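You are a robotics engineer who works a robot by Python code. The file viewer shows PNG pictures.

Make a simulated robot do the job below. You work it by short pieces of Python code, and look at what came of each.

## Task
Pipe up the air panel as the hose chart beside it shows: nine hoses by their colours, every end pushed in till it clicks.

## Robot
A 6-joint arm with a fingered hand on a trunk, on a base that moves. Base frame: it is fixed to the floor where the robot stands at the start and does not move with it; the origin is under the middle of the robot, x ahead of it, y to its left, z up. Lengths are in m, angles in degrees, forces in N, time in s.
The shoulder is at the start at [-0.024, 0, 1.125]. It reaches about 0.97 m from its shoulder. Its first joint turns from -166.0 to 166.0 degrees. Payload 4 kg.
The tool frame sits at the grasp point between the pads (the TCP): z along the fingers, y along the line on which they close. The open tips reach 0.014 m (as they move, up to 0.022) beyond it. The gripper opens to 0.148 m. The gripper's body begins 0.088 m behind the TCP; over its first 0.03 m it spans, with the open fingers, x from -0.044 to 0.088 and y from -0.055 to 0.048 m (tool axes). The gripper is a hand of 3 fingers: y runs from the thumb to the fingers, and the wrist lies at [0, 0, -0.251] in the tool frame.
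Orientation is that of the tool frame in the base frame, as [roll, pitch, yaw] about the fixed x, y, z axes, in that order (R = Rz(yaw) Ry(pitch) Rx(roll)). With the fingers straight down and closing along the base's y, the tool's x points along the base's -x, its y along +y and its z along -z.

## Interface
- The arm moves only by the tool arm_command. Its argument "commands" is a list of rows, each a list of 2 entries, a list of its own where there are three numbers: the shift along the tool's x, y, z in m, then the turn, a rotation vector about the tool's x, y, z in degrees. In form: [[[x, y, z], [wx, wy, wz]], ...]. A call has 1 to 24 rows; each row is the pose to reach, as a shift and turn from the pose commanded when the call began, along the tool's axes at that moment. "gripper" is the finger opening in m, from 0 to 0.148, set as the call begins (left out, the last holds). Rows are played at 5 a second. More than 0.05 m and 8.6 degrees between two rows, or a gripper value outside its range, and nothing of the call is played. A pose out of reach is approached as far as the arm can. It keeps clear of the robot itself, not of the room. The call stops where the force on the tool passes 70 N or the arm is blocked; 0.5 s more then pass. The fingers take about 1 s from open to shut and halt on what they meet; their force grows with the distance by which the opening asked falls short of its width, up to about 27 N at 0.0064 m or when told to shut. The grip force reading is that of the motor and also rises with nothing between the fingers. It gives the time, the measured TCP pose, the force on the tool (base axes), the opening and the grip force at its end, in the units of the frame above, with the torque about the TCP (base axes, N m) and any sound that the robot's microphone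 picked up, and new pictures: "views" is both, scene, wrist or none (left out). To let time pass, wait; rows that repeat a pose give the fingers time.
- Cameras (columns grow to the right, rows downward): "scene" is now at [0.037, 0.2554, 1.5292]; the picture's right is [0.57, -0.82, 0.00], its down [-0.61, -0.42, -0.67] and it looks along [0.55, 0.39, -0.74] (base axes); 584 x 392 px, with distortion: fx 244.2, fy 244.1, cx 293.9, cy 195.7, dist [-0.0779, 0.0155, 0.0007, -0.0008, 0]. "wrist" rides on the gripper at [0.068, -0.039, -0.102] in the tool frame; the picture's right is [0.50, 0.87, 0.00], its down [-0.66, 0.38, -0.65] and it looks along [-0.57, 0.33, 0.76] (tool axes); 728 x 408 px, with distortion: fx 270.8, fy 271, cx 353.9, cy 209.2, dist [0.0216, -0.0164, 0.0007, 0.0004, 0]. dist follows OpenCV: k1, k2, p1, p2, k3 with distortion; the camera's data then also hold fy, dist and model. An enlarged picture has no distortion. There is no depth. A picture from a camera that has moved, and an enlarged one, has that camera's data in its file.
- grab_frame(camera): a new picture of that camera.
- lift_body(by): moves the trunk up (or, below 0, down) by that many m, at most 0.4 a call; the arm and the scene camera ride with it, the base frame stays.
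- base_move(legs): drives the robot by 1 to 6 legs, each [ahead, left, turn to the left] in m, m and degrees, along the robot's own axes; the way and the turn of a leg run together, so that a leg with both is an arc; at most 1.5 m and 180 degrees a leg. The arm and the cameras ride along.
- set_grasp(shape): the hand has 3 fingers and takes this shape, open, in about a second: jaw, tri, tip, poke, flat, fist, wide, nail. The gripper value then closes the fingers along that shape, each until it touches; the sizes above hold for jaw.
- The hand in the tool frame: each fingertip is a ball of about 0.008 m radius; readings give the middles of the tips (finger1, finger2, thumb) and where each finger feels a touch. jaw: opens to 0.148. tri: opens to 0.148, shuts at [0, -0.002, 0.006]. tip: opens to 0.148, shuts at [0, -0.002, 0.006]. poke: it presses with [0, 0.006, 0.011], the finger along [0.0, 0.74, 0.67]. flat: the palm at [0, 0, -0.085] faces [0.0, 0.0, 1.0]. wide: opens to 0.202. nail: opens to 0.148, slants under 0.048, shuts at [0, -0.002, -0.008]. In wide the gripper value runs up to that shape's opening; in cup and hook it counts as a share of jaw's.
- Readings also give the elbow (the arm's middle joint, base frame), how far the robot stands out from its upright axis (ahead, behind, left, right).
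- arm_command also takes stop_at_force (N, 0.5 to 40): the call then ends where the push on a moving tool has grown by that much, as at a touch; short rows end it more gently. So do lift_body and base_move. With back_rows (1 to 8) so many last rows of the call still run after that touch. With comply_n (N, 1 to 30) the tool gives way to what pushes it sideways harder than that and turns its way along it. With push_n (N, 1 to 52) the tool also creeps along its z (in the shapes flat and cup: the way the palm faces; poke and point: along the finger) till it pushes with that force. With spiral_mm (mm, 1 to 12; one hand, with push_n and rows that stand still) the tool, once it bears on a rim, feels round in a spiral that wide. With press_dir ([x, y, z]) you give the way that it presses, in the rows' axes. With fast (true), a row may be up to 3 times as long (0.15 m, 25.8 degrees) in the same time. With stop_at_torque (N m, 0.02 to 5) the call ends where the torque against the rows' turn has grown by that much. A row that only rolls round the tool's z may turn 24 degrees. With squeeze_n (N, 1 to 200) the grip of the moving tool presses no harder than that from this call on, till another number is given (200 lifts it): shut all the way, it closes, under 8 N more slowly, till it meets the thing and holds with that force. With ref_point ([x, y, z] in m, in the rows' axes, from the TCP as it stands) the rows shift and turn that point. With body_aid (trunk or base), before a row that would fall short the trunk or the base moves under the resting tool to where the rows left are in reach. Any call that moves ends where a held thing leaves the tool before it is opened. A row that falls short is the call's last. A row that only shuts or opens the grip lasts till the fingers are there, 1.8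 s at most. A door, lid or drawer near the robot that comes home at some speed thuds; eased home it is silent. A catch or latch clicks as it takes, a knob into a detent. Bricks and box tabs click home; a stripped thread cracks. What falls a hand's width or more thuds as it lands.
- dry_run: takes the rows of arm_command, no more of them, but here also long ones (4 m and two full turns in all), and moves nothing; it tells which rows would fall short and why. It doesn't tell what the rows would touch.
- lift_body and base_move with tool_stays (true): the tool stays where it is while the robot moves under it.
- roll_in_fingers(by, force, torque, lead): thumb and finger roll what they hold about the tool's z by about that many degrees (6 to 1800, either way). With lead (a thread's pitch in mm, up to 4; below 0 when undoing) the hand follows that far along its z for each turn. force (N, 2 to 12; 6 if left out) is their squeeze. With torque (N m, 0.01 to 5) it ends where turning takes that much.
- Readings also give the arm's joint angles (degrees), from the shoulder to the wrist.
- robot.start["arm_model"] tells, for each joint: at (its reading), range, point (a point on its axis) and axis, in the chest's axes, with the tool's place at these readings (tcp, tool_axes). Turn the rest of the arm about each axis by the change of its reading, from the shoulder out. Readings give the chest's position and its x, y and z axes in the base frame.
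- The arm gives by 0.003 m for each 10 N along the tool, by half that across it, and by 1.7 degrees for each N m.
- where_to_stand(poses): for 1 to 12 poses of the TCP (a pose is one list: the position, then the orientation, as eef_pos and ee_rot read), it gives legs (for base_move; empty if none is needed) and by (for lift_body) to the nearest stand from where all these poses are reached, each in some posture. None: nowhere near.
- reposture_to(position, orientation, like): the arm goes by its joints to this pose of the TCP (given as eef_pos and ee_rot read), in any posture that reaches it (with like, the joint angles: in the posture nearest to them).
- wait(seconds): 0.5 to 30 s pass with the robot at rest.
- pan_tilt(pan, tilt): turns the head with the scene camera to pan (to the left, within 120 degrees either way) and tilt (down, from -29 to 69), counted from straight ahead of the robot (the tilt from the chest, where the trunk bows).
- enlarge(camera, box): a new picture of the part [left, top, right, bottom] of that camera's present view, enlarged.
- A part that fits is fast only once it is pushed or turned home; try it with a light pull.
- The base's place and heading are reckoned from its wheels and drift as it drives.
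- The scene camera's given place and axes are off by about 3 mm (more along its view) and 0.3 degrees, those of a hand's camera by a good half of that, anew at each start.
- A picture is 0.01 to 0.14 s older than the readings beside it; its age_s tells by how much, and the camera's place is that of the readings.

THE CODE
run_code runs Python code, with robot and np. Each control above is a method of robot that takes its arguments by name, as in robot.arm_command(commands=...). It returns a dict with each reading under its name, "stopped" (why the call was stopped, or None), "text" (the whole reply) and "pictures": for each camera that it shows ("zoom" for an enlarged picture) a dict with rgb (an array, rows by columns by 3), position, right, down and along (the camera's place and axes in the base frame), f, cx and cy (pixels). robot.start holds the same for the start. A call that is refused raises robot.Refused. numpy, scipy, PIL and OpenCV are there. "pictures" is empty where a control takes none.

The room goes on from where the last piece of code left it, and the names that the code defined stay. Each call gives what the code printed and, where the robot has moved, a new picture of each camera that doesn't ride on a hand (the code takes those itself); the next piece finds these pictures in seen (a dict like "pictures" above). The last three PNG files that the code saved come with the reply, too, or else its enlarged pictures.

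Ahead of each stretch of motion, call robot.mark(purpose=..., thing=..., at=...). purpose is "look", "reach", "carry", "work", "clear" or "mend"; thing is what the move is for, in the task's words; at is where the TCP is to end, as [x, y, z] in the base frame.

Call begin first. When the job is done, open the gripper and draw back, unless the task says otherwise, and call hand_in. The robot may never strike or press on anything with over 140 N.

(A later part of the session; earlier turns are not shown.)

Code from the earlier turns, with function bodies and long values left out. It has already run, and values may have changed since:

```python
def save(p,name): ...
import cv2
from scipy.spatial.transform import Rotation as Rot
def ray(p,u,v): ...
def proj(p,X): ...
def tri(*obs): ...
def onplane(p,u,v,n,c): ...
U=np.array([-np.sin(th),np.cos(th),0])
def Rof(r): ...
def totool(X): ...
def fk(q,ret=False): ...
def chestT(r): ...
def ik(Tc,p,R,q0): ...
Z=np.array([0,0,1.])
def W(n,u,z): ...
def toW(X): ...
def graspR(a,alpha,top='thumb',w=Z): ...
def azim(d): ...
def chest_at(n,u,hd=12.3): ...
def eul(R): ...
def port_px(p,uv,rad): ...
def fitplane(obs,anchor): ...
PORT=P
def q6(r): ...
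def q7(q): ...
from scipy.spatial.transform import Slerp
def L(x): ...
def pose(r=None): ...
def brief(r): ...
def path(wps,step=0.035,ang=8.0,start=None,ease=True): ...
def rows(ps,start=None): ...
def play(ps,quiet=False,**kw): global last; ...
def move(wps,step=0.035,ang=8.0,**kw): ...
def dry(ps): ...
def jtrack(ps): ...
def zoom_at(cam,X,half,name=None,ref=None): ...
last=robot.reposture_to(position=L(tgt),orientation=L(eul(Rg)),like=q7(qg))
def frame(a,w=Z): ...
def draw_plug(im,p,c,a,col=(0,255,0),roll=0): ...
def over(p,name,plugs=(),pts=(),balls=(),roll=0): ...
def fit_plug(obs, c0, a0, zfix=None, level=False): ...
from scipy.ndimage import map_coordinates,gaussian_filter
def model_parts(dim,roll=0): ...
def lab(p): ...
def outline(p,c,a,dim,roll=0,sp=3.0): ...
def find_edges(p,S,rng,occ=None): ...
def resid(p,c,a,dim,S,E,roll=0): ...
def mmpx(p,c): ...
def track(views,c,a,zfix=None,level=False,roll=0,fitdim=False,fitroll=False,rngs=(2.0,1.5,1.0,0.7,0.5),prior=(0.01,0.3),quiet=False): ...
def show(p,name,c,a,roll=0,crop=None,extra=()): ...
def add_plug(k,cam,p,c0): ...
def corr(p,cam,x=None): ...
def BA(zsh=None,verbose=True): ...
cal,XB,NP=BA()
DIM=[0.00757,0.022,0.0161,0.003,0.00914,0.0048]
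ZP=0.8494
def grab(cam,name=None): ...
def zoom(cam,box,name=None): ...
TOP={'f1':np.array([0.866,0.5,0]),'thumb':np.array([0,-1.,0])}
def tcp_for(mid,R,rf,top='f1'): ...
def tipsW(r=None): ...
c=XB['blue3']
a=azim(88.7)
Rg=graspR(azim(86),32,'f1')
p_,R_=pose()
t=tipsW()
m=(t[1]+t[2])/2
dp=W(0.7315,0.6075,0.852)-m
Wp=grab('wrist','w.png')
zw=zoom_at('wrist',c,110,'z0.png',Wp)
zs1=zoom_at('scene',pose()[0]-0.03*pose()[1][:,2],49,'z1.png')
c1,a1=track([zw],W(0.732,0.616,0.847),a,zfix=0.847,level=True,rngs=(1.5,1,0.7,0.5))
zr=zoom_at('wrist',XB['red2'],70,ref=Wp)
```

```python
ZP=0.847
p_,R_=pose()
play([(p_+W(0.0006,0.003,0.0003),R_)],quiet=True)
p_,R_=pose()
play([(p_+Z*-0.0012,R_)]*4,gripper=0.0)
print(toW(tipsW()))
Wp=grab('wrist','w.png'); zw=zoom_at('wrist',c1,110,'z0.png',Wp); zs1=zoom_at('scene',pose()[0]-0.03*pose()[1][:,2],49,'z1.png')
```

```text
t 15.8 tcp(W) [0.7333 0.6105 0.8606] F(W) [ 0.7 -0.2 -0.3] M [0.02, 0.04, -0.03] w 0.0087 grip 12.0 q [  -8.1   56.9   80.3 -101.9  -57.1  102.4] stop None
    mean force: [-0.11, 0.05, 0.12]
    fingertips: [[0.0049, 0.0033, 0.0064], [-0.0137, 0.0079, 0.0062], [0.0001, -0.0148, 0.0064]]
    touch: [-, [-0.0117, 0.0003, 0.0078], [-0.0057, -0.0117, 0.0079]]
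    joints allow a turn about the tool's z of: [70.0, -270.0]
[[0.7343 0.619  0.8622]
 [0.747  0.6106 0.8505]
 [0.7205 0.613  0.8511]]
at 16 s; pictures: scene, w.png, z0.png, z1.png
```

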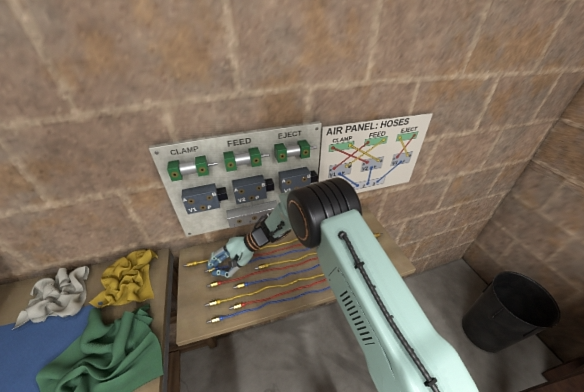

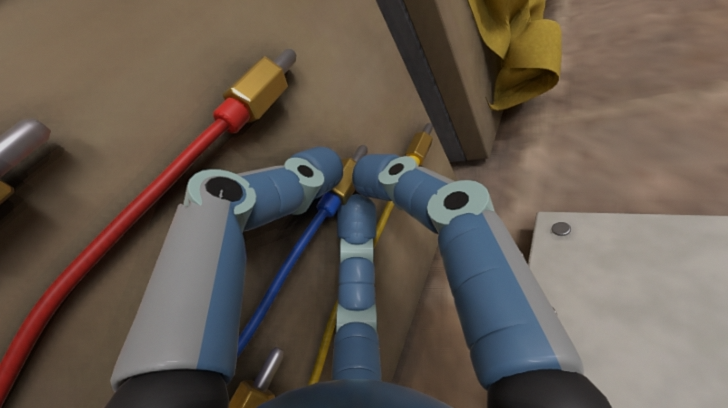

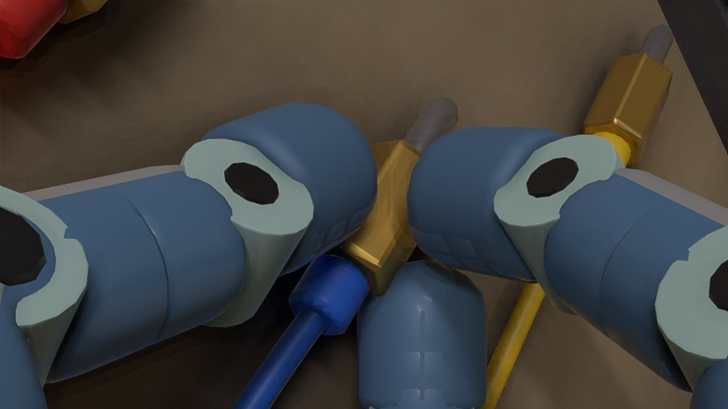

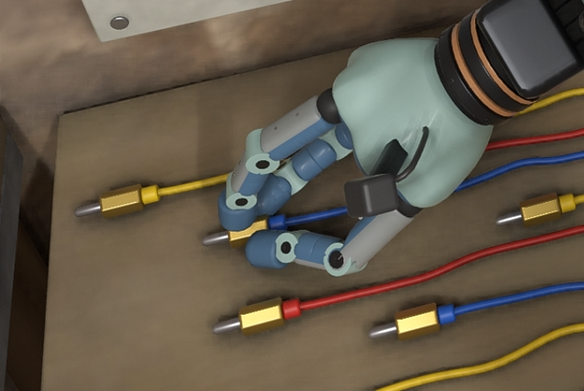

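```python
p_,R_=pose()
cg,ag=track([zw],c1,a1,zfix=ZP,level=True,rngs=(1.5,1,0.7,0.5))
def inhand(c,a,r=None): p,R=pose(r); return R.T@(c-p),R.T@a
def inworld(h,r=None): p,R=pose(r); return p+R@h[0],R@h[1]
H=inhand(cg,ag); print(H)
NP=azim(-0.35)
FACE=DIM[1]/2; TIP=DIM[1]/2+DIM[2]
def ins_pose(port,H,gap,roll=0,top='f1',axis=None):
    # tool pose that puts the nipple's tip 'gap' before the port, plug along the port's axis
    axis=NP if axis is None else axis
    at=H[1]; t=TOP[top]; wt=t-at*(t@at); wt/=np.linalg.norm(wt)
    w=Rot.from_rotvec(axis*np.radians(roll)).apply(Z); w=w-axis*(w@axis); w/=np.linalg.norm(w)
    R=np.stack([axis,np.cross(w,axis),w],1)@np.stack([at,np.cross(wt,at),wt],1).T
    X=PORT[port] if isinstance(port,str) else port
    return X-axis*(gap+TIP)-R@H[0],R
pe,Re=ins_pose('M1',H,0.03)
Rm=Slerp([0,1],Rot.from_matrix([R_,Re]))
ps=path([(p_+Z*0.025,R_),(W(0.715,0.575,0.94),Rm(0.35).as_matrix()),(pe-NP*0.015,Rm(0.92).as_matrix()),(pe,Re)],step=0.025,ang=7)
jtrack(ps); print(len(ps)); dry(ps)
robot.mark(purpose='carry',thing='blue hose end to manifold port 1',at=L(ins_pose('M1',H,-0.016)[0]))
play(ps)
Wp=grab('wrist','w.png'); c,a=inworld(H); zw=zoom_at('wrist',c+a*0.02,90,'z0.png',Wp); zs1=zoom_at('scene',c,70,'z1.png')
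```

```text
plug [0.7335 0.6159 0.847 ] az 87.5 el 0.0 roll 0.0 n [52] med [np.float64(0.52)] 
(array([-0.0075, -0.0045,  0.0118]), array([0.47  , 0.2409, 0.8491]))
q min [ -27.   25.   81. -102.  -57.   34.] max [ -8.  55. 126.  45. -36. 103.] maxstep [ 3.  5.  8. 14.  4.  7.]
15
every row is in reach
fingertips at the last pose, as now bent (base frame): [[0.623, 0.645, 0.989], [0.619, 0.631, 0.978], [0.614, 0.657, 0.978]]
t 17.1 tcp(W) [0.7304 0.6053 0.9039] F(W) [-0.   0.8 -0.4] M [-0.01, -0.04, -0.01] w 0.0 grip 5.6 q [ -8.8  48.   91.5 -93.1 -51.5  99.7] stop stopped in row 5: the held thing left the tool; the commanded pose is now the measured one
    fingertips: [[0.0049, 0.0033, 0.0064], [-0.0082, 0.0055, 0.0081], [0.0, -0.0085, 0.0066]]
    joints allow a turn about the tool's z of: [70.0, -270.0]
    stopped in row 5: the held thing left the tool; the commanded pose is now the measured one
at 17 s; pictures: scene, w.png, z0.png, z1.png
```

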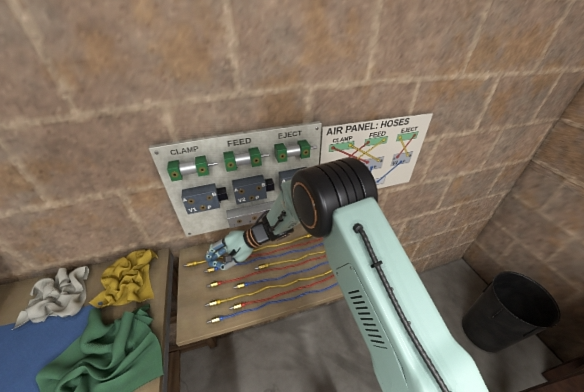

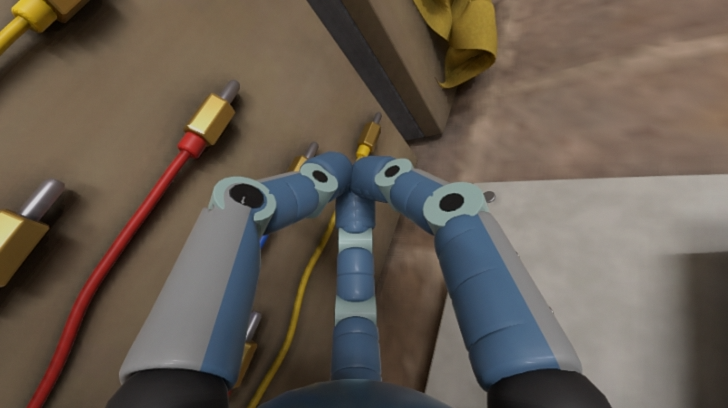

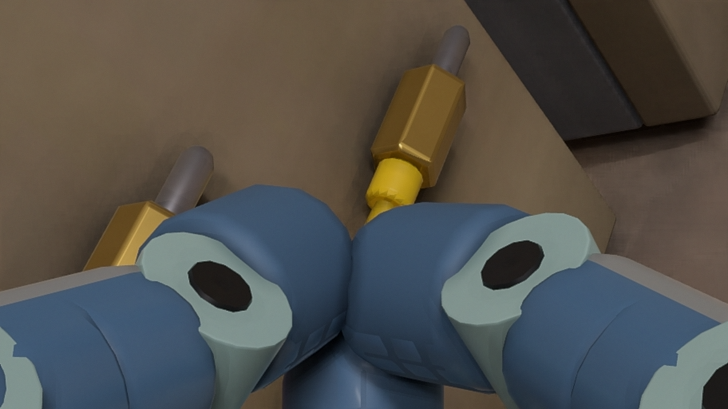

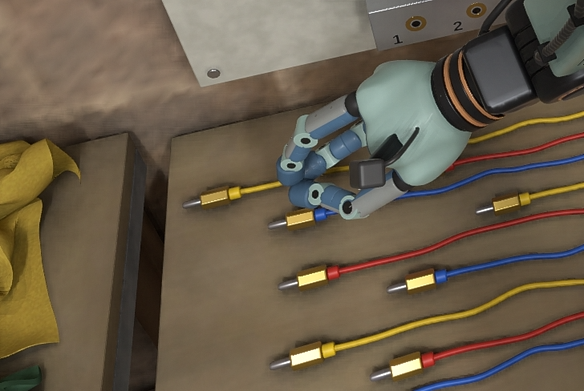

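```python
zs1=zoom_at('scene',c1,49)
c3,a3=track([zs1],W(0.7335,0.616,0.847),U,zfix=0.847,level=True,rngs=(3,2,1.5,1,1))
Rg=graspR(a3,34,'f1')
mid=c3-0.0060*a3; mid[2]=0.860
robot.mark(purpose='mend',thing='left end of the blue hose',at=L(tcp_for(mid-0.014*Z,Rg,0.0173)))
move([(tcp_for(mid+0.012*Z,Rg,0.0173),Rg),(tcp_for(mid,Rg,0.0173),Rg)],step=0.015,gripper=0.027)
print(toW(tipsW()))
Wp=grab('wrist'); zw=zoom_at('wrist',c3,110,'z0.png',Wp)
c1,a1=track([zw],c3,a3,zfix=ZP,level=True,rngs=(2,1.5,1,0.7,0.5)); show(zw,'z0.png',c1,a1);
```

```text
plug [0.7362 0.6195 0.847 ] az 87.8 el -0.0 roll 0.0 n [58] med [np.float64(0.47)] 
t 18.3 tcp(W) [0.7362 0.6139 0.8722] F(W) [-0.1  0.2 -0.6] M [-0.02, -0.01, 0.05] w 0.0268 grip 0.0 q [  -8.9   55.7   78.7 -106.2  -56.6  106.5] stop None
    fingertips: [[0.0184, 0.0114, 0.0065], [-0.018, 0.0107, 0.0062], [-0.0003, -0.021, 0.0071]]
    joints allow a turn about the tool's z of: [60.0, -270.0]
[[0.7376 0.6314 0.8864]
 [0.7544 0.6125 0.8602]
 [0.7181 0.6144 0.8594]]
plug [0.737  0.6205 0.847 ] az 88.0 el 0.0 roll 0.0 n [142] med [np.float64(0.44)]
at 18 s; pictures: scene, z0.png
```

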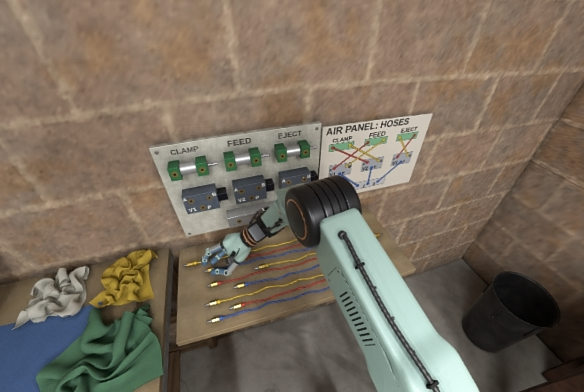

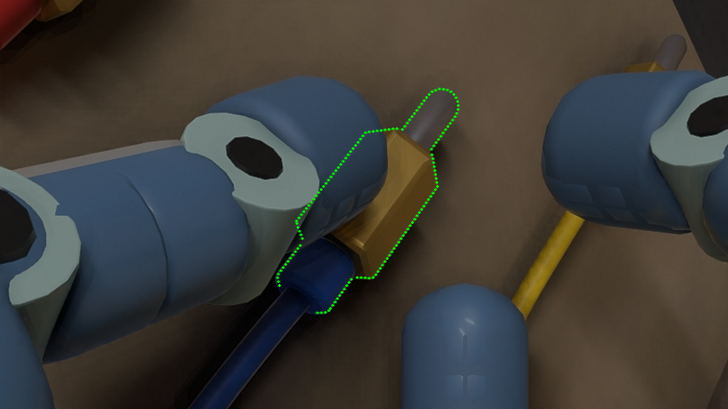

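```python
p_,R_=pose()
tg=p_+W(0.0006,0,-0.010)
play([(p_+W(0.0003,0,-0.005),R_),(tg,R_)],quiet=True)
p_,R_=pose()
play([(p_,R_)]*4,push_n=4,press_dir=L(R_.T@-Z))
print(toW(tipsW()))
Wp=grab('wrist','w.png'); zw=zoom_at('wrist',c3,110,'z0.png',Wp)
c1,a1=track([zw],c1,a1,level=True,rngs=(2,1.5,1,0.7,0.5)); show(zw,'z0.png',c1,a1);
```

```text
t 20.1 tcp(W) [0.7362 0.6137 0.8603] F(W) [-0.9 -0.7  4.4] M [0.0, 0.1, 0.0] w 0.0273 grip 0.0 q [  -8.8   57.    78.1 -105.6  -56.5  105.6] stop None
    mean force: [-0.92, -0.2, 2.75]
    fingertips: [[0.0185, 0.0112, 0.006], [-0.018, 0.0107, 0.0062], [-0.0002, -0.0201, 0.0053]]
    touch: [-, -, [-0.0047, -0.022, 0.0151]]
    joints allow a turn about the tool's z of: [60.0, -270.0]
[[0.7375 0.6308 0.8749]
 [0.7544 0.6124 0.8483]
 [0.7188 0.6131 0.8489]]
plug [0.7352 0.618  0.8476] az 88.2 el -0.0 roll 0.0 n [164] med [np.float64(0.22)]
at 20 s; pictures: scene, w.png, z0.png
```

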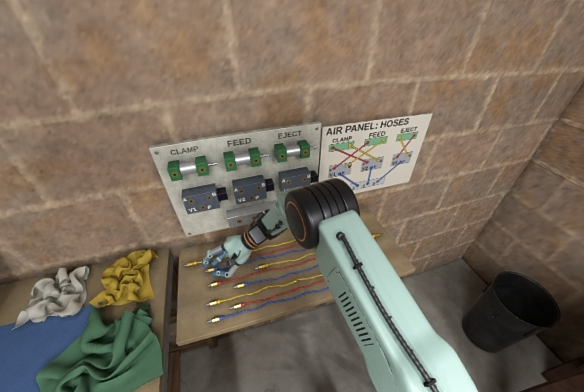

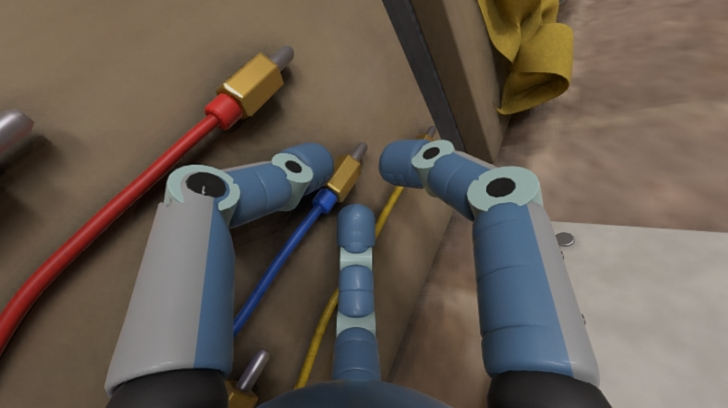

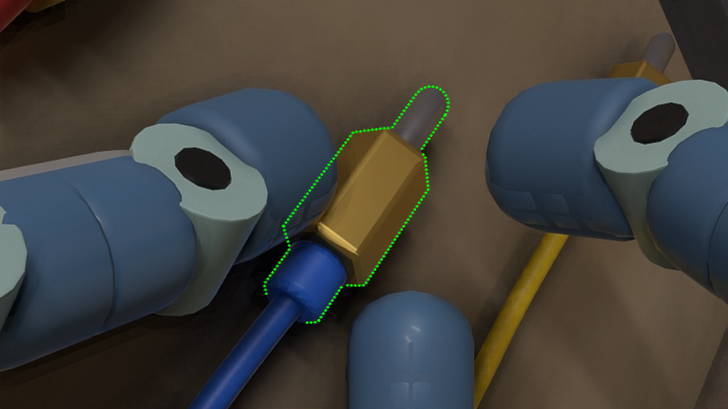

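```python
def contacts(r=None):
    r=r or last; p,R=pose(r); T=r.get('touch')
    print('tips',toW(tipsW(r)).round(4).tolist())
    if T:
        for t,f in zip(T,r['fingertips']):
            if t is not None and not isinstance(t,str) and len(t)==3: print('  touch',toW(p+R@np.array(t)),'rel',(toW(R@(np.array(t)-f))*1000).round(1))
p_,R_=pose()
play([(p_+W(0,-0.001,-0.0022),R_)]*4,gripper=0.0,squeeze_n=10)
contacts()
Wp=grab('wrist'); zw=zoom_at('wrist',c3,110,'z0.png',Wp)
```

```text
t 21.4 tcp(W) [0.7373 0.6109 0.8586] F(W) [1.7 0.2 3.4] M [0.02, 0.02, -0.02] w 0.0125 grip 7.8 q [  -8.7   57.3   78.  -105.6  -56.5  105.3] stop None
    mean force: [0.01, -0.17, 2.71]
    fingertips: [[0.006, 0.0031, 0.0073], [-0.0139, 0.0088, 0.0058], [0.0002, -0.0164, 0.0051]]
    touch: [[0.0006, -0.0006, 0.011], [-0.0179, 0.0052, 0.0091], [-0.0051, -0.0154, 0.0115]]
    joints allow a turn about the tool's z of: [60.0, -270.0]
tips [[0.7374, 0.6207, 0.8601], [0.7518, 0.6108, 0.849], [0.7229, 0.6113, 0.8491]]
  touch [0.7368 0.6201 0.8526] rel [-0.6 -0.5 -7.5]
  touch [0.7506 0.6106 0.8428] rel [-1.1 -0.1 -6.2]
  touch [0.7265 0.6141 0.8422] rel [ 3.6  2.9 -7. ]
at 21 s; pictures: scene, z0.png
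```

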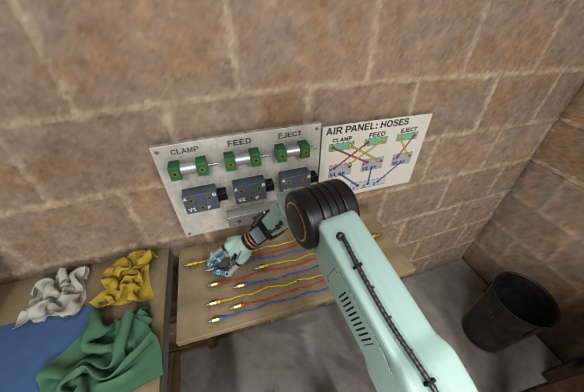

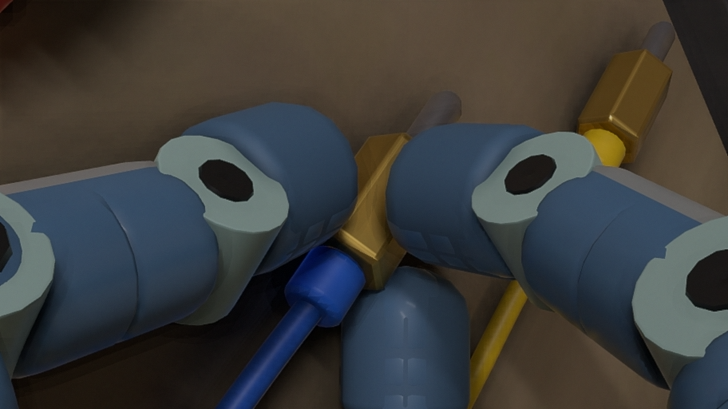

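```python
p_,R_=pose()
robot.mark(purpose='carry',thing='blue hose end to manifold port 1',at=L(ins_pose('M1',H,-0.016)[0]))
play([(p_+Z*d,R_) for d in (0.003,0.008,0.016,0.024)])
contacts()
Wp=grab('wrist'); zw=zoom_at('wrist',c1+Z*0.024,110,'z0.png',Wp); zs1=zoom_at('scene',c1+Z*0.024,49,'z1.png')
```

```text
t 22.7 tcp(W) [0.736  0.6127 0.8817] F(W) [ 0.1 -0.6  0. ] M [-0.02, 0.02, 0.02] w 0.0102 grip 5.1 q [  -8.9   54.5   79.1 -106.6  -56.7  107.3] stop None
    fingertips: [[0.0034, 0.0005, 0.0056], [-0.0104, 0.0068, 0.005], [-0.0002, -0.0141, 0.0053]]
    joints allow a turn about the tool's z of: [60.0, -280.0]
tips [[0.735, 0.6192, 0.8812], [0.7471, 0.6132, 0.8742], [0.7239, 0.6136, 0.8728]]
at 23 s; pictures: scene, z0.png, z1.png
```

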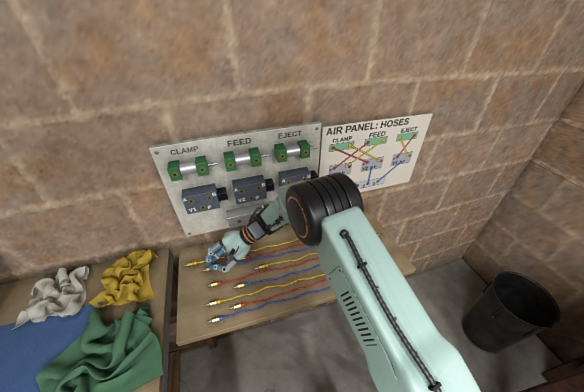

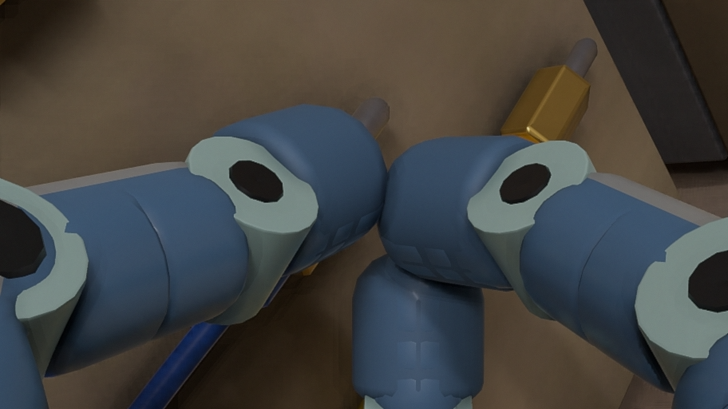

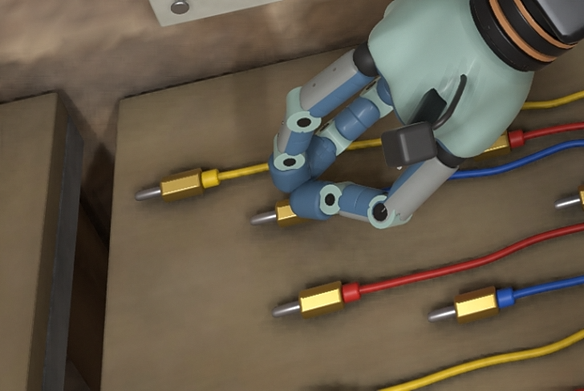

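```python
ZP=0.8468
zs1=zoom_at('scene',c1,49)
c3,a3=track([zs1],W(0.7365,0.619,ZP),U,zfix=ZP,level=True,rngs=(3,2,1.5,1,1))
Rg=graspR(a3,28,'f1')
mid=c3-0.0062*a3; mid[2]=0.850
robot.mark(purpose='mend',thing='left end of the blue hose',at=L(tcp_for(mid,Rg,0.0165)))
move([(tcp_for(mid+0.018*Z,Rg,0.0165),Rg),(tcp_for(mid+0.008*Z,Rg,0.0165),Rg),(tcp_for(mid+0.0015*Z,Rg,0.0165),Rg)],step=0.008,ang=3,gripper=0.027,stop_at_force=6)
p_,R_=pose()
play([(p_,R_)]*3,push_n=5,press_dir=L(R_.T@-Z)); contacts()
Wp=grab('wrist','w.png'); zw=zoom_at('wrist',c3,110,'z0.png',Wp)
c1,a1=track([zw],c3,a3,zfix=ZP,level=True,rngs=(2,1.5,1,0.7,0.5)); show(zw,'z0.png',c1,a1);
```

```text
plug [0.7372 0.6232 0.8468] az 91.6 el -0.0 roll 0.0 n [28] med [np.float64(0.32)] 
t 24.9 tcp(W) [0.7375 0.614  0.8599] F(W) [ 0.5 -0.9  1.6] M [-0.03, -0.09, -0.03] w 0.0279 grip 0.0 q [  -7.5   61.3   72.7 -104.8  -64.3  102.9] stop None
    fingertips: [[0.0181, 0.0109, 0.0064], [-0.0176, 0.0113, 0.006], [0.0003, -0.0213, 0.0059]]
    joints allow a turn about the tool's z of: [70.0, -270.0]
t 25.8 tcp(W) [0.738  0.6137 0.8608] F(W) [0.9 1.  4.3] M [-0.05, -0.12, -0.07] w 0.0273 grip 0.0 q [  -7.4   61.3   72.7 -104.8  -64.2  102.7] stop None
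    mean force: [0.4, -0.36, 3.39]
    fingertips: [[0.0181, 0.0109, 0.0064], [-0.0182, 0.0116, 0.0057], [0.0001, -0.0208, 0.0046]]
    touch: [-, -, [-0.0054, -0.0232, 0.0147]]
    joints allow a turn about the tool's z of: [70.0, -270.0]
tips [[0.7378, 0.6292, 0.8764], [0.7572, 0.6146, 0.8495], [0.72, 0.6124, 0.8494]]
  touch [0.7206 0.6185 0.8394] rel [  0.6   6.1 -10. ]
plug [0.7365 0.6251 0.8468] az 88.4 el 0.0 roll 0.0 n [45] med [np.float64(0.14)]
at 26 s; pictures: scene, w.png, z0.png
```

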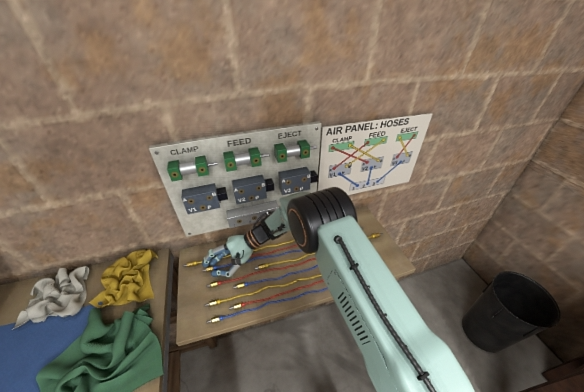

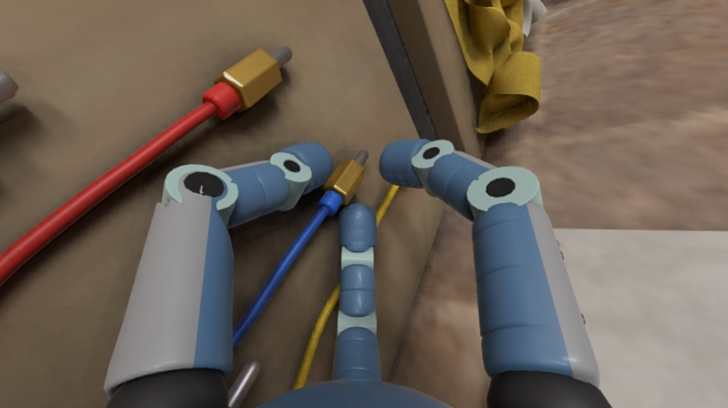

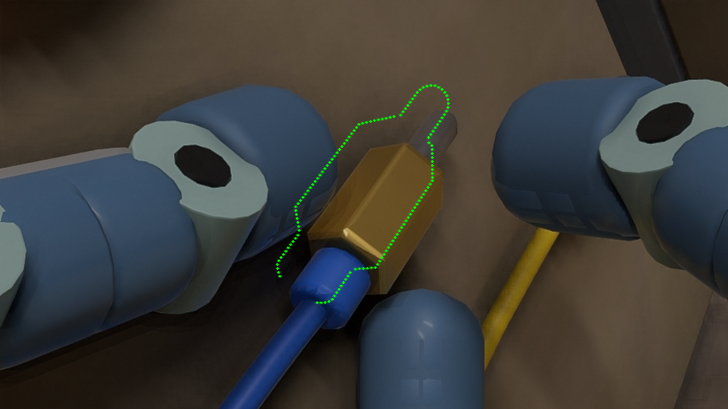

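```python
def coarse(p,c,a,rng_mm=6,zfix=None):
    # slide the outline in the picture; score by edges along the normals and brass inside
    S=outline(p,c,a,DIM,0,4.0); l=lab(p); k=mmpx(p,c); R=int(rng_mm*k); st=max(1,int(k*0.25))
    gx=np.stack([cv2.Sobel(gaussian_filter(l[...,i],st*0.7),cv2.CV_32F,1,0) for i in range(3)],-1); gy=np.stack([cv2.Sobel(gaussian_filter(l[...,i],st*0.7),cv2.CV_32F,0,1) for i in range(3)],-1)
    h,w=l.shape[:2]; best=(-1,0,0); hx=S[:,0]==0
    for dx in range(-R,R+1,st):
        for dy in range(-R,R+1,st):
            x=np.clip(np.round(S[:,4]+dx).astype(int),0,w-1); y=np.clip(np.round(S[:,5]+dy).astype(int),0,h-1)
            g=np.linalg.norm(gx[y,x]*S[:,6,None]+gy[y,x]*S[:,7,None],axis=1)
            xi=np.clip(np.round(x-S[:,6]*k).astype(int),0,w-1); yi=np.clip(np.round(y-S[:,7]*k).astype(int),0,h-1); b=l[yi,xi,2]
            wt=np.where(hx,b>14,np.where(S[:,0]==2,b>-6,1))
            s=(np.sqrt(np.minimum(g,15))*wt).sum()
            if s>best[0]: best=(s,dx,dy)
    u,v=proj(p,c)+best[1:]
    if zfix is not None: return onplane(p,u,v,Z,zfix)
    return onplane(p,u,v,p['along'],c@p['along'])
c1,a1=track([zw],coarse(zw,c3,a3,6,ZP),a3,zfix=ZP,level=True,rngs=(1.5,1,0.7,0.5)); show(zw,'z0.png',c1,a1);
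print(proj(zw,tipsW()))
```

```text
plug [0.7409 0.624  0.8468] az 88.3 el 0.0 roll 0.0 n [177] med [np.float64(0.45)] 
[[540.3925 157.8754]
 [414.8689 329.5385]
 [278.9404 163.7211]]
at 26 s; pictures: z0.png
```

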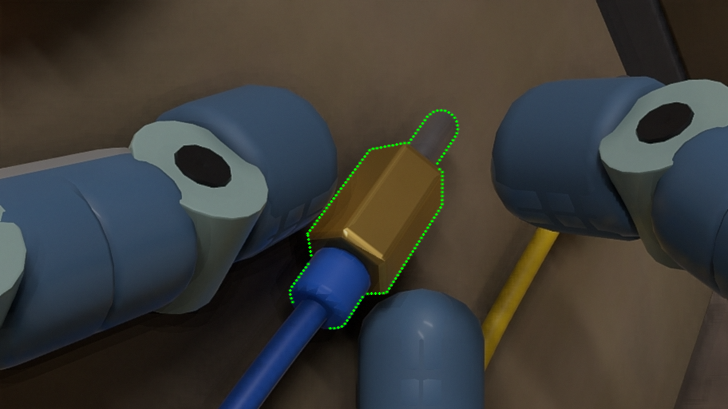

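```python
p_,R_=pose(); d=W(0.002,0.006,0)
play([(p_+d*0.5+Z*0.002,R_),(p_+d+Z*0.002,R_),(p_+d+Z*0.0005,R_)],quiet=True); contacts()
p_,R_=pose()
play([(p_+Z*-0.0022,R_)]*4,gripper=0.013,squeeze_n=8); contacts()
Wp=grab('wrist'); zw=zoom_at('wrist',c1,110,'z0.png',Wp)
```

```text
tips [[0.7393, 0.6364, 0.8776], [0.7565, 0.6209, 0.8492], [0.7214, 0.6209, 0.8498]]
t 28.0 tcp(W) [0.7398 0.6223 0.8585] F(W) [-0.4 -0.6  2.4] M [-0.01, -0.04, 0.01] w 0.012 grip 2.2 q [  -8.1   62.1   71.4 -104.7  -64.   103.7] stop None
    mean force: [0.1, -0.54, 1.36]
    fingertips: [[0.0062, 0.0038, 0.0024], [-0.0096, 0.009, 0.0044], [0.0002, -0.0119, 0.0049]]
    touch: [-, [-0.0097, 0.0029, 0.0073], [-0.0045, -0.0088, 0.0061]]
    joints allow a turn about the tool's z of: [60.0, -270.0]
tips [[0.7399, 0.6278, 0.8638], [0.7524, 0.6248, 0.8531], [0.7294, 0.6236, 0.8511]]
  touch [0.7472 0.6257 0.849 ] rel [-5.2  0.9 -4.1]
  touch [0.7345 0.6236 0.8483] rel [ 5.   0.  -2.8]
at 28 s; pictures: scene, z0.png
```

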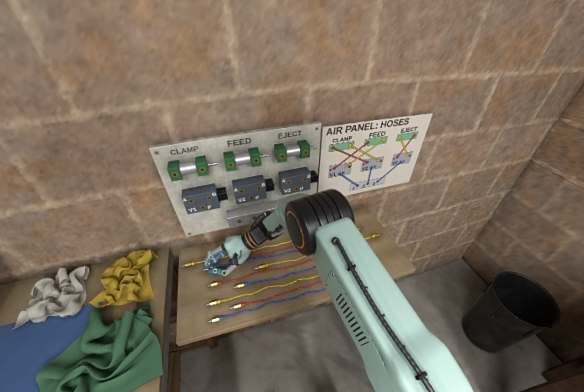

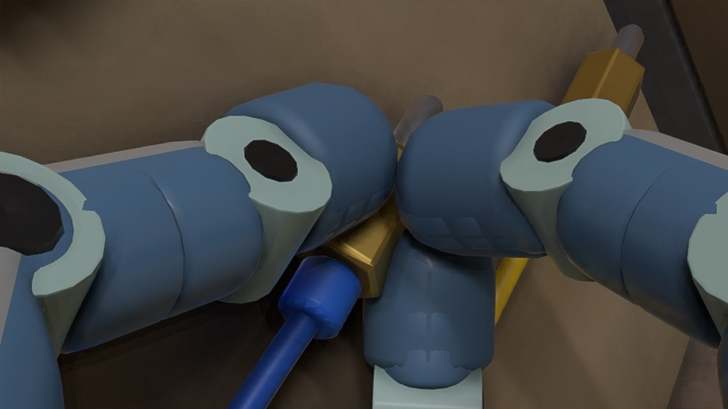

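```python
p_,R_=pose()
Rg=graspR(azim(88.3),35,'f1')
mid=W(0.7409,0.6205,0.8485)
play(path([(tcp_for(mid+0.003*Z,Rg,0.0195),Slerp([0,1],Rot.from_matrix([R_,Rg]))(0.7).as_matrix()),(tcp_for(mid,Rg,0.0195),Rg)],step=0.003,ang=4),gripper=0.023); contacts()
Wp=grab('wrist'); zw=zoom_at('wrist',c1,110,'z0.png',Wp)
c1,a1=track([zw],coarse(zw,c1,a1,6,ZP),a1,zfix=ZP,level=True,rngs=(1.5,1,0.7,0.5)); show(zw,'z0.png',c1,a1);
```

```text
t 29.3 tcp(W) [0.7397 0.6199 0.8602] F(W) [-0.1  0.7  0.9] M [0.01, -0.01, 0.01] w 0.0234 grip 0.0 q [  -9.6   57.7   75.8 -107.8  -56.2  107.8] stop None
    fingertips: [[0.0159, 0.0084, 0.0051], [-0.0157, 0.0101, 0.0063], [0.0002, -0.0184, 0.0054]]
    touch: [-, -, [-0.0048, -0.02, 0.0136]]
    joints allow a turn about the tool's z of: [60.0, -280.0]
tips [[0.7394, 0.6345, 0.872], [0.7563, 0.6198, 0.8496], [0.7237, 0.6196, 0.8497]]
  touch [0.7249 0.6233 0.8408] rel [ 1.2  3.7 -8.9]
plug [0.7429 0.6231 0.8468] az 90.2 el -0.0 roll 0.0 n [181] med [np.float64(0.3)]
at 29 s; pictures: scene, z0.png
```

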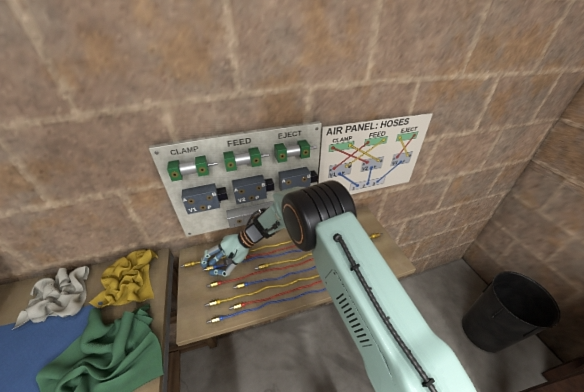

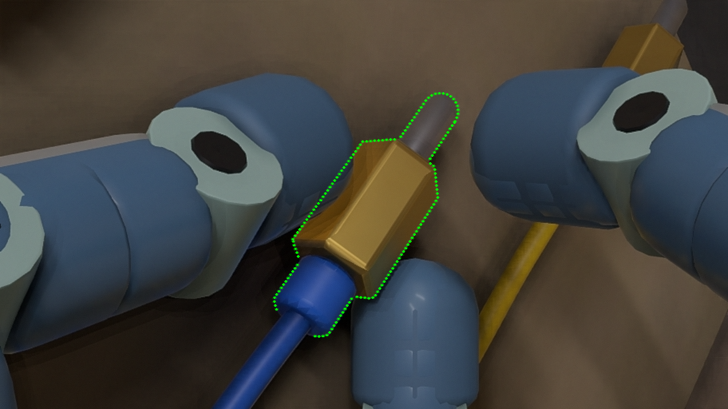

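```python
p_,R_=pose()
play([(p_+W(0.002,0,-0.001),R_),(p_+W(0.002,0,-0.0026),R_),(p_+W(0.002,0,-0.0026),R_)]); contacts()
play([pose()]*4,gripper=0.0,squeeze_n=3); contacts()
Wp=grab('wrist'); zw=zoom_at('wrist',c1,110,'z0.png',Wp)
```

```text
t 30.1 tcp(W) [0.7401 0.6195 0.8602] F(W) [-2.2  2.2  7.2] M [0.01, 0.16, -0.01] w 0.0221 grip 0.0 q [  -9.5   57.9   75.4 -107.9  -56.5  108.1] stop None
    fingertips: [[0.0159, 0.0084, 0.0051], [-0.0157, 0.0101, 0.0063], [0.0001, -0.0176, 0.0058]]
    touch: [-, [-0.024, 0.009, 0.0108], [-0.0046, -0.0208, 0.0151]]
    joints allow a turn about the tool's z of: [60.0, -280.0]
tips [[0.7398, 0.634, 0.872], [0.7566, 0.6193, 0.8495], [0.7247, 0.6196, 0.8498]]
  touch [0.7598 0.6185 0.8406] rel [ 3.2 -0.8 -8.9]
  touch [0.7244 0.624  0.8398] rel [ -0.3   4.4 -10. ]
t 31.4 tcp(W) [0.7414 0.6189 0.8584] F(W) [-1.1 -0.4  3.8] M [0.0, 0.07, -0.02] w 0.0113 grip 3.1 q [  -9.5   58.1   75.2 -107.9  -56.4  108.1] stop None
    mean force: [-1.35, -0.48, 4.91]
    fingertips: [[0.005, 0.003, 0.005], [-0.0115, 0.0094, 0.0053], [-0.0001, -0.0143, 0.0055]]
    touch: [[0.0003, -0.0003, 0.009], [-0.0113, 0.0032, 0.0075], [-0.0054, -0.0123, 0.0099]]
    joints allow a turn about the tool's z of: [60.0, -280.0]
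tips [[0.7417, 0.6263, 0.8603], [0.7553, 0.6198, 0.851], [0.729, 0.6195, 0.8493]]
  touch [0.7411 0.6263 0.8533] rel [-0.5  0.  -7. ]
  touch [0.7498 0.6201 0.8474] rel [-5.5  0.3 -3.7]
  touch [0.7334 0.621  0.8439] rel [ 4.4  1.4 -5.5]
at 31 s; pictures: scene, z0.png
```

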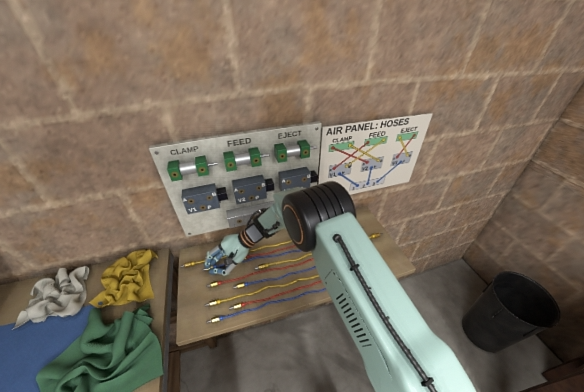

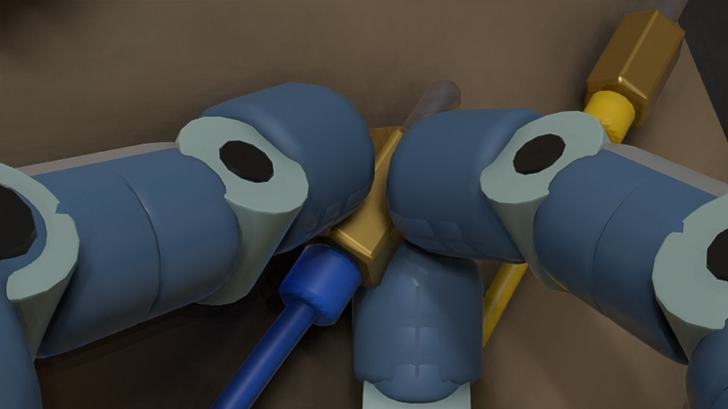

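```python
p0_,R_=pose()
for i,dz in enumerate((0.003,0.003,0.004)):
    p_,R_=pose()
    play([(p_+Z*dz,R_)]); contacts()
    Wp=grab('wrist'); zw=zoom_at('wrist',c1+pose()[0]-p0_,110,f'z{i}.png',Wp)
    if 'touch' not in last['text']: break
```

```text
t 32.1 tcp(W) [0.7419 0.6205 0.8595] F(W) [-0.2  0.8  1.3] M [0.04, 0.0, 0.03] w 0.0104 grip 3.4 q [  -9.6   57.8   75.3 -108.   -56.3  108.3] stop None
    fingertips: [[0.0038, 0.0018, 0.0033], [-0.0101, 0.0072, 0.0044], [-0.0001, -0.0143, 0.0055]]
    touch: [-, [-0.0094, 0.0019, 0.007], [-0.0053, -0.01, 0.0069]]
    joints allow a turn about the tool's z of: [60.0, -280.0]
tips [[0.7417, 0.6256, 0.861], [0.7532, 0.6208, 0.8527], [0.7296, 0.6212, 0.8504]]
  touch [0.7483 0.6219 0.8496] rel [-4.9  1.1 -3.2]
  touch [0.7359 0.6208 0.8477] rel [ 6.3 -0.4 -2.7]
t 32.8 tcp(W) [0.7421 0.6208 0.8624] F(W) [-0.3 -0.4 -0.1] M [0.01, -0.01, -0.03] w 0.008 grip 3.2 q [  -9.6   57.7   75.1 -108.2  -56.3  108.6] stop None
    fingertips: [[0.0027, 0.0019, 0.0042], [-0.0115, 0.0065, 0.0063], [-0.0001, -0.0118, 0.0042]]
    touch: [-, [-0.0086, 0.0009, 0.0071], [-0.003, -0.0085, 0.0062]]
    joints allow a turn about the tool's z of: [60.0, -280.0]
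tips [[0.7425, 0.6261, 0.8627], [0.7535, 0.6218, 0.8533], [0.7319, 0.621, 0.8551]]
  touch [0.7472 0.6224 0.8526] rel [-6.3  0.7 -0.7]
  touch [0.7362 0.6221 0.8532] rel [ 4.3  1.  -1.9]
t 33.5 tcp(W) [0.7437 0.6206 0.8649] F(W) [ 0.5 -0.   0.2] M [-0.02, -0.01, 0.02] w 0.0075 grip 0.1 q [  -9.6   57.3   75.3 -108.3  -56.4  108.8] stop None
    fingertips: [[0.0037, 0.0023, 0.005], [-0.0103, 0.0052, 0.0046], [-0.0004, -0.0111, 0.0048]]
    joints allow a turn about the tool's z of: [60.0, -280.0]
tips [[0.744, 0.6272, 0.8656], [0.7533, 0.6205, 0.8571], [0.7343, 0.6214, 0.8573]]
at 34 s; pictures: scene, z0.png, z1.png, z2.png
```

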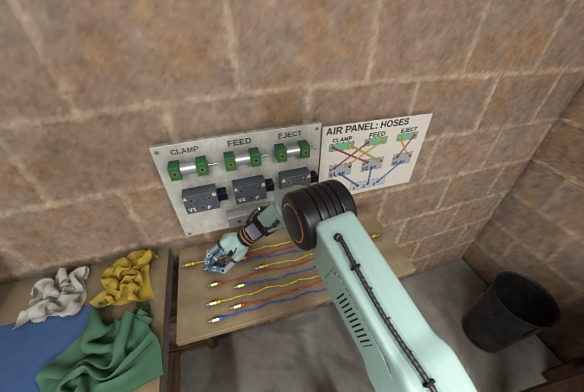

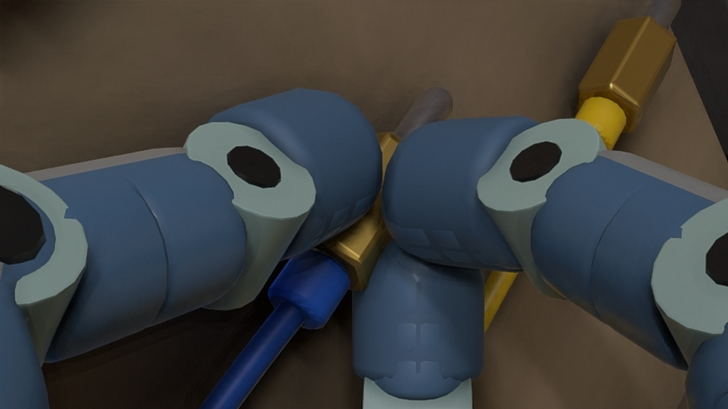

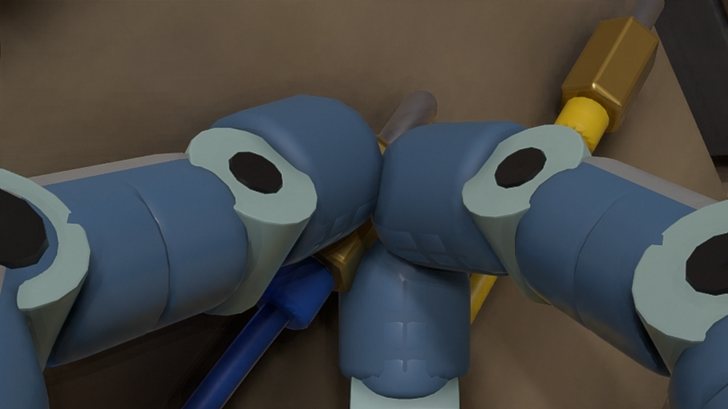

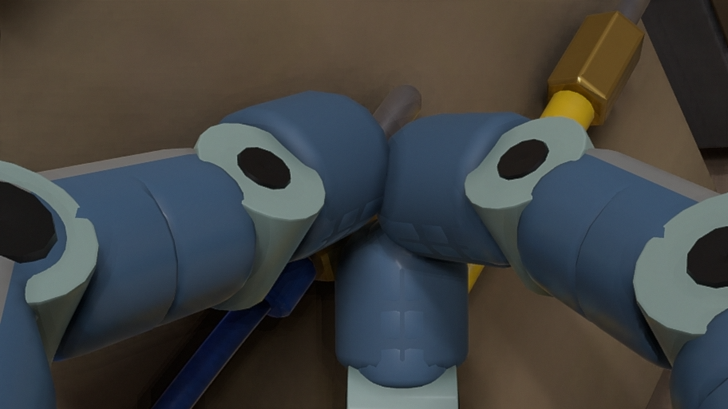

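```python
Sp=grab('scene'); zs1=zoom_at('scene',XB['blue1'],49,ref=Sp)
cb,ab=track([zs1],coarse(zs1,W(0.566,0.62,ZP),U,6,ZP),U,zfix=ZP,level=True,rngs=(2,1.5,1,1)); show(zs1,'z0.png',cb,ab)
def jpath(q0,q1,Tc=None,n=9):
    Tc=chestT(last) if Tc is None else Tc
    for s in np.linspace(0,1,n):
        q=q0*(1-s)+q1*s; T=Tc@fk(q)
        tips=np.array([T[:3,3]+T[:3,:3]@np.array(t) for t in last['fingertips']+[[0.08,-0.045,-0.102],[0,0,-0.251]]]); tw=toW(tips)
        print(round(s,2),toW(T[:3,3]),'max n',tw[:,0].max().round(3),'min z',tw[:,2].min().round(3))
Rv=graspR(ab,78,'f1')
p_,R_=pose(); up=W(0.62,0.60,0.93)
q0,e=ik(chestT(last),up,R_,q6(last)); q1,e1=ik(chestT(last),cb+Z*0.08,Rv,np.array([-40,20,110,10,40,-20.])); print(q0,q1,e,e1); jpath(q0,q1)
```

```text
plug [0.5646 0.62   0.8468] az 89.9 el -0.0 roll 0.0 n [73] med [np.float64(0.47)] 
[ -9.7044  37.1685 108.4493 -99.3335 -53.1938  93.37  ] [-31.6009  27.9046 105.7883  11.2428  34.0934  -7.8812] 5.97688565306953e-11 1.504352198367087e-13
0.0 [0.62 0.6  0.93] max n 0.63 min z 0.922
0.12 [0.6743 0.6076 0.9337] max n 0.685 min z 0.924
0.25 [0.7144 0.6024 0.937 ] max n 0.726 min z 0.926
0.38 [0.7361 0.5897 0.9369] max n 0.747 min z 0.926
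0.5 [0.7371 0.5762 0.9326] max n 0.748 min z 0.922
0.62 [0.7176 0.5684 0.9253] max n 0.728 min z 0.915
0.75 [0.6795 0.5716 0.9185] max n 0.69 min z 0.91
0.88 [0.6268 0.5888 0.9172] max n 0.637 min z 0.91
1.0 [0.5646 0.62   0.9268] max n 0.574 min z 0.921
at 34 s; pictures: z0.png
```

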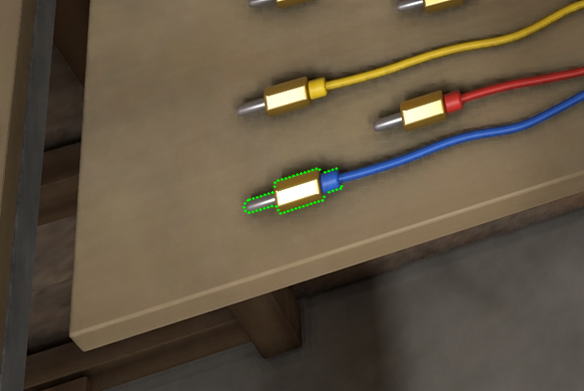

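```python
mid=cb-0.010*ab; mid[2]=0.8497; pg=tcp_for(mid,Rv,0.021)
robot.mark(purpose='mend',thing='left end of the front blue hose',at=L(pg))
p_,R_=pose()
move([(p_+W(-0.01,0,0.03),R_),(up,R_)],gripper=0.027,squeeze_n=200)
q1,e1=ik(chestT(last),pg+Z*0.035,Rv,q1)
last=robot.reposture_to(position=L(pg+Z*0.035),orientation=L(eul(Rv)),like=q7(q1)); brief(last); contacts()
Wp=grab('wrist','w.png'); zw=zoom_at('wrist',cb,110,'z0.png',Wp)
c1,a1=track([zw],coarse(zw,cb,ab,5,ZP),ab,zfix=ZP,level=True,rngs=(1.5,1,0.7,0.5)); show(zw,'z0.png',c1,a1);
```

```text
t 35.2 tcp(W) [0.6157 0.5992 0.9312] F(W) [-0.1 -0.5 -0.5] M [0.02, 0.01, 0.01] w 0.0253 grip 0.1 q [ -9.8  36.7 109.4 -98.7 -53.   92.7] stop None
    fingertips: [[0.019, 0.0113, 0.0061], [-0.0187, 0.0106, 0.0061], [-0.0007, -0.0211, 0.0057]]
    joints allow a turn about the tool's z of: [80.0, -260.0]
t 38.0 tcp(W) [0.5649 0.6192 0.8927] F(W) [ 0.5  0.3 -0.7] M [0.01, -0.02, 0.0] w 0.0259 grip 0.0 q [-31.3  31.6 106.2  12.5  30.1  -9.8] stop None
    fingertips: [[0.019, 0.0113, 0.0061], [-0.0187, 0.0106, 0.0061], [0.0002, -0.022, 0.006]]
tips [[0.5652, 0.6421, 0.8913], [0.5834, 0.6098, 0.8845], [0.5457, 0.6099, 0.8845]]
plug [0.565  0.6195 0.8468] az 90.0 el 0.0 roll 0.0 n [161] med [np.float64(0.23)]
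at 38 s; pictures: scene, w.png, z0.png
```

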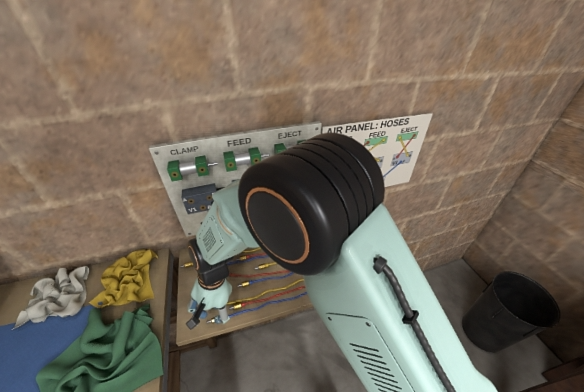

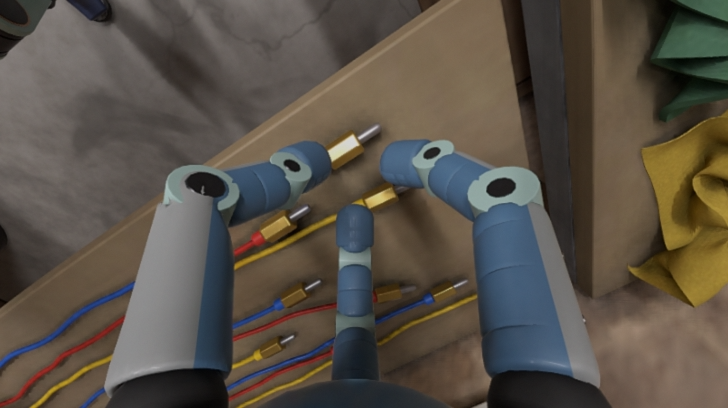

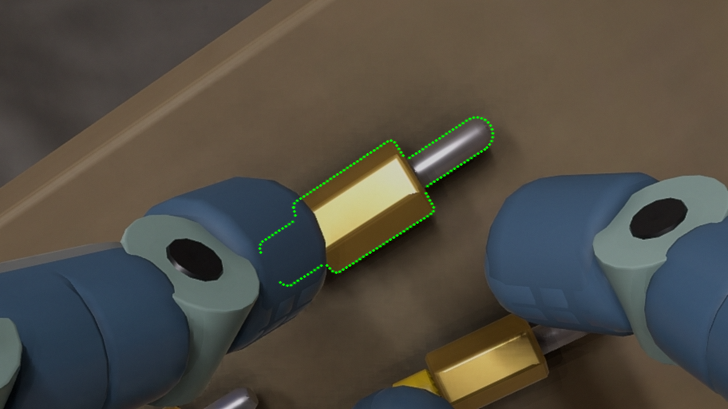

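```python
mid=c1-0.0072*a1; mid[2]=0.8485; pg=tcp_for(mid,Rv,0.019)
move([(pg+Z*0.014,Rv),(pg,Rv)],step=0.006,gripper=0.022,stop_at_force=2.5); contacts()
Wp=grab('wrist'); zw=zoom_at('wrist',c1,110,'z0.png',Wp); zs1=zoom_at('scene',c1,49,'z1.png')
```

```text
t 40.5 tcp(W) [0.5635 0.6208 0.8583] F(W) [ 0.1 -0.   1. ] M [0.01, 0.01, -0.02] w 0.0221 grip 0.0 q [-31.2  35.7 106.   14.5  26.3 -12. ] stop stopped in row 8: the force on the tool changed by as much as was asked; the commanded pose now lies on the row's line, as far along as the tool got
    fingertips: [[0.0172, 0.0101, 0.0061], [-0.0158, 0.0088, 0.0064], [-0.0004, -0.0185, 0.0056]]
    touch: [[0.0146, 0.0081, 0.0143], -, -]
    joints allow a turn about the tool's z of: [180.0, -160.0]
    stopped in row 8: the force on the tool changed by as much as was asked; the commanded pose now lies on the row's line, as far along as the tool got
tips [[0.5637, 0.6416, 0.8565], [0.579, 0.613, 0.8501], [0.5477, 0.6126, 0.8508]]
  touch [0.5633 0.6401 0.8478] rel [-0.4 -1.5 -8.7]
at 40 s; pictures: scene, z0.png, z1.png
```

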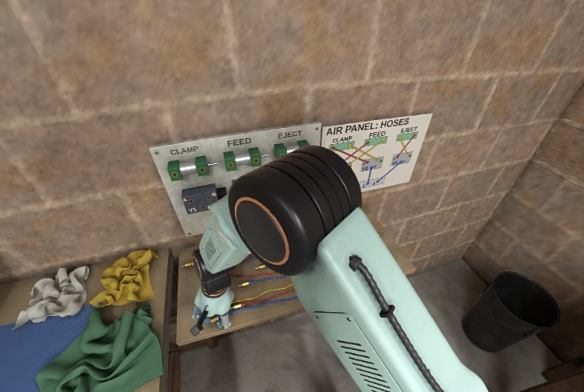

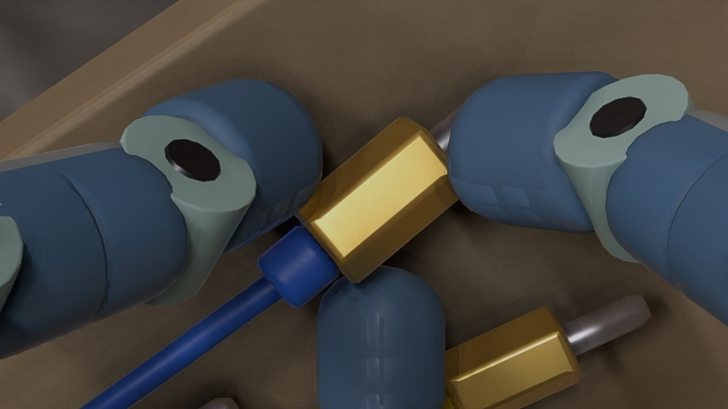

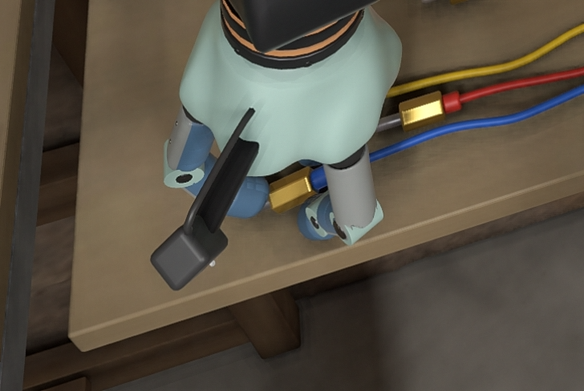

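```python
a0=azim(90)*np.cos(np.radians(13))-Z*np.sin(np.radians(13)); c0=c1+Z*0.0025+U*0.001
c0=coarse(zw,c0,a0,3)
c2,a2=track([zw,zs1],c0,a0,rngs=(1.5,1,0.7,0.5)); show(zw,'z0.png',c2,a2); show(zs1,'z1.png',c2,a2)
t=tipsW()
for x in t:
    d=x-c2; al=d@a2; e=d-al*a2; A=frame(a2); print('along',(al*1e3).round(1),'side',(d@A[1]*1e3).round(1),'up',(d@A[2]*1e3).round(1))
```

```text
plug [0.5636 0.6222 0.8504] az 90.3 el -15.5 roll 0.0 n [158, 45] med [np.float64(0.23), np.float64(0.81)] 
along 17.0 side -0.1 up 11.1
along -8.9 side -15.3 up -2.7
along -9.3 side 16.0 up -2.1
at 40 s; pictures: z0.png, z1.png
```

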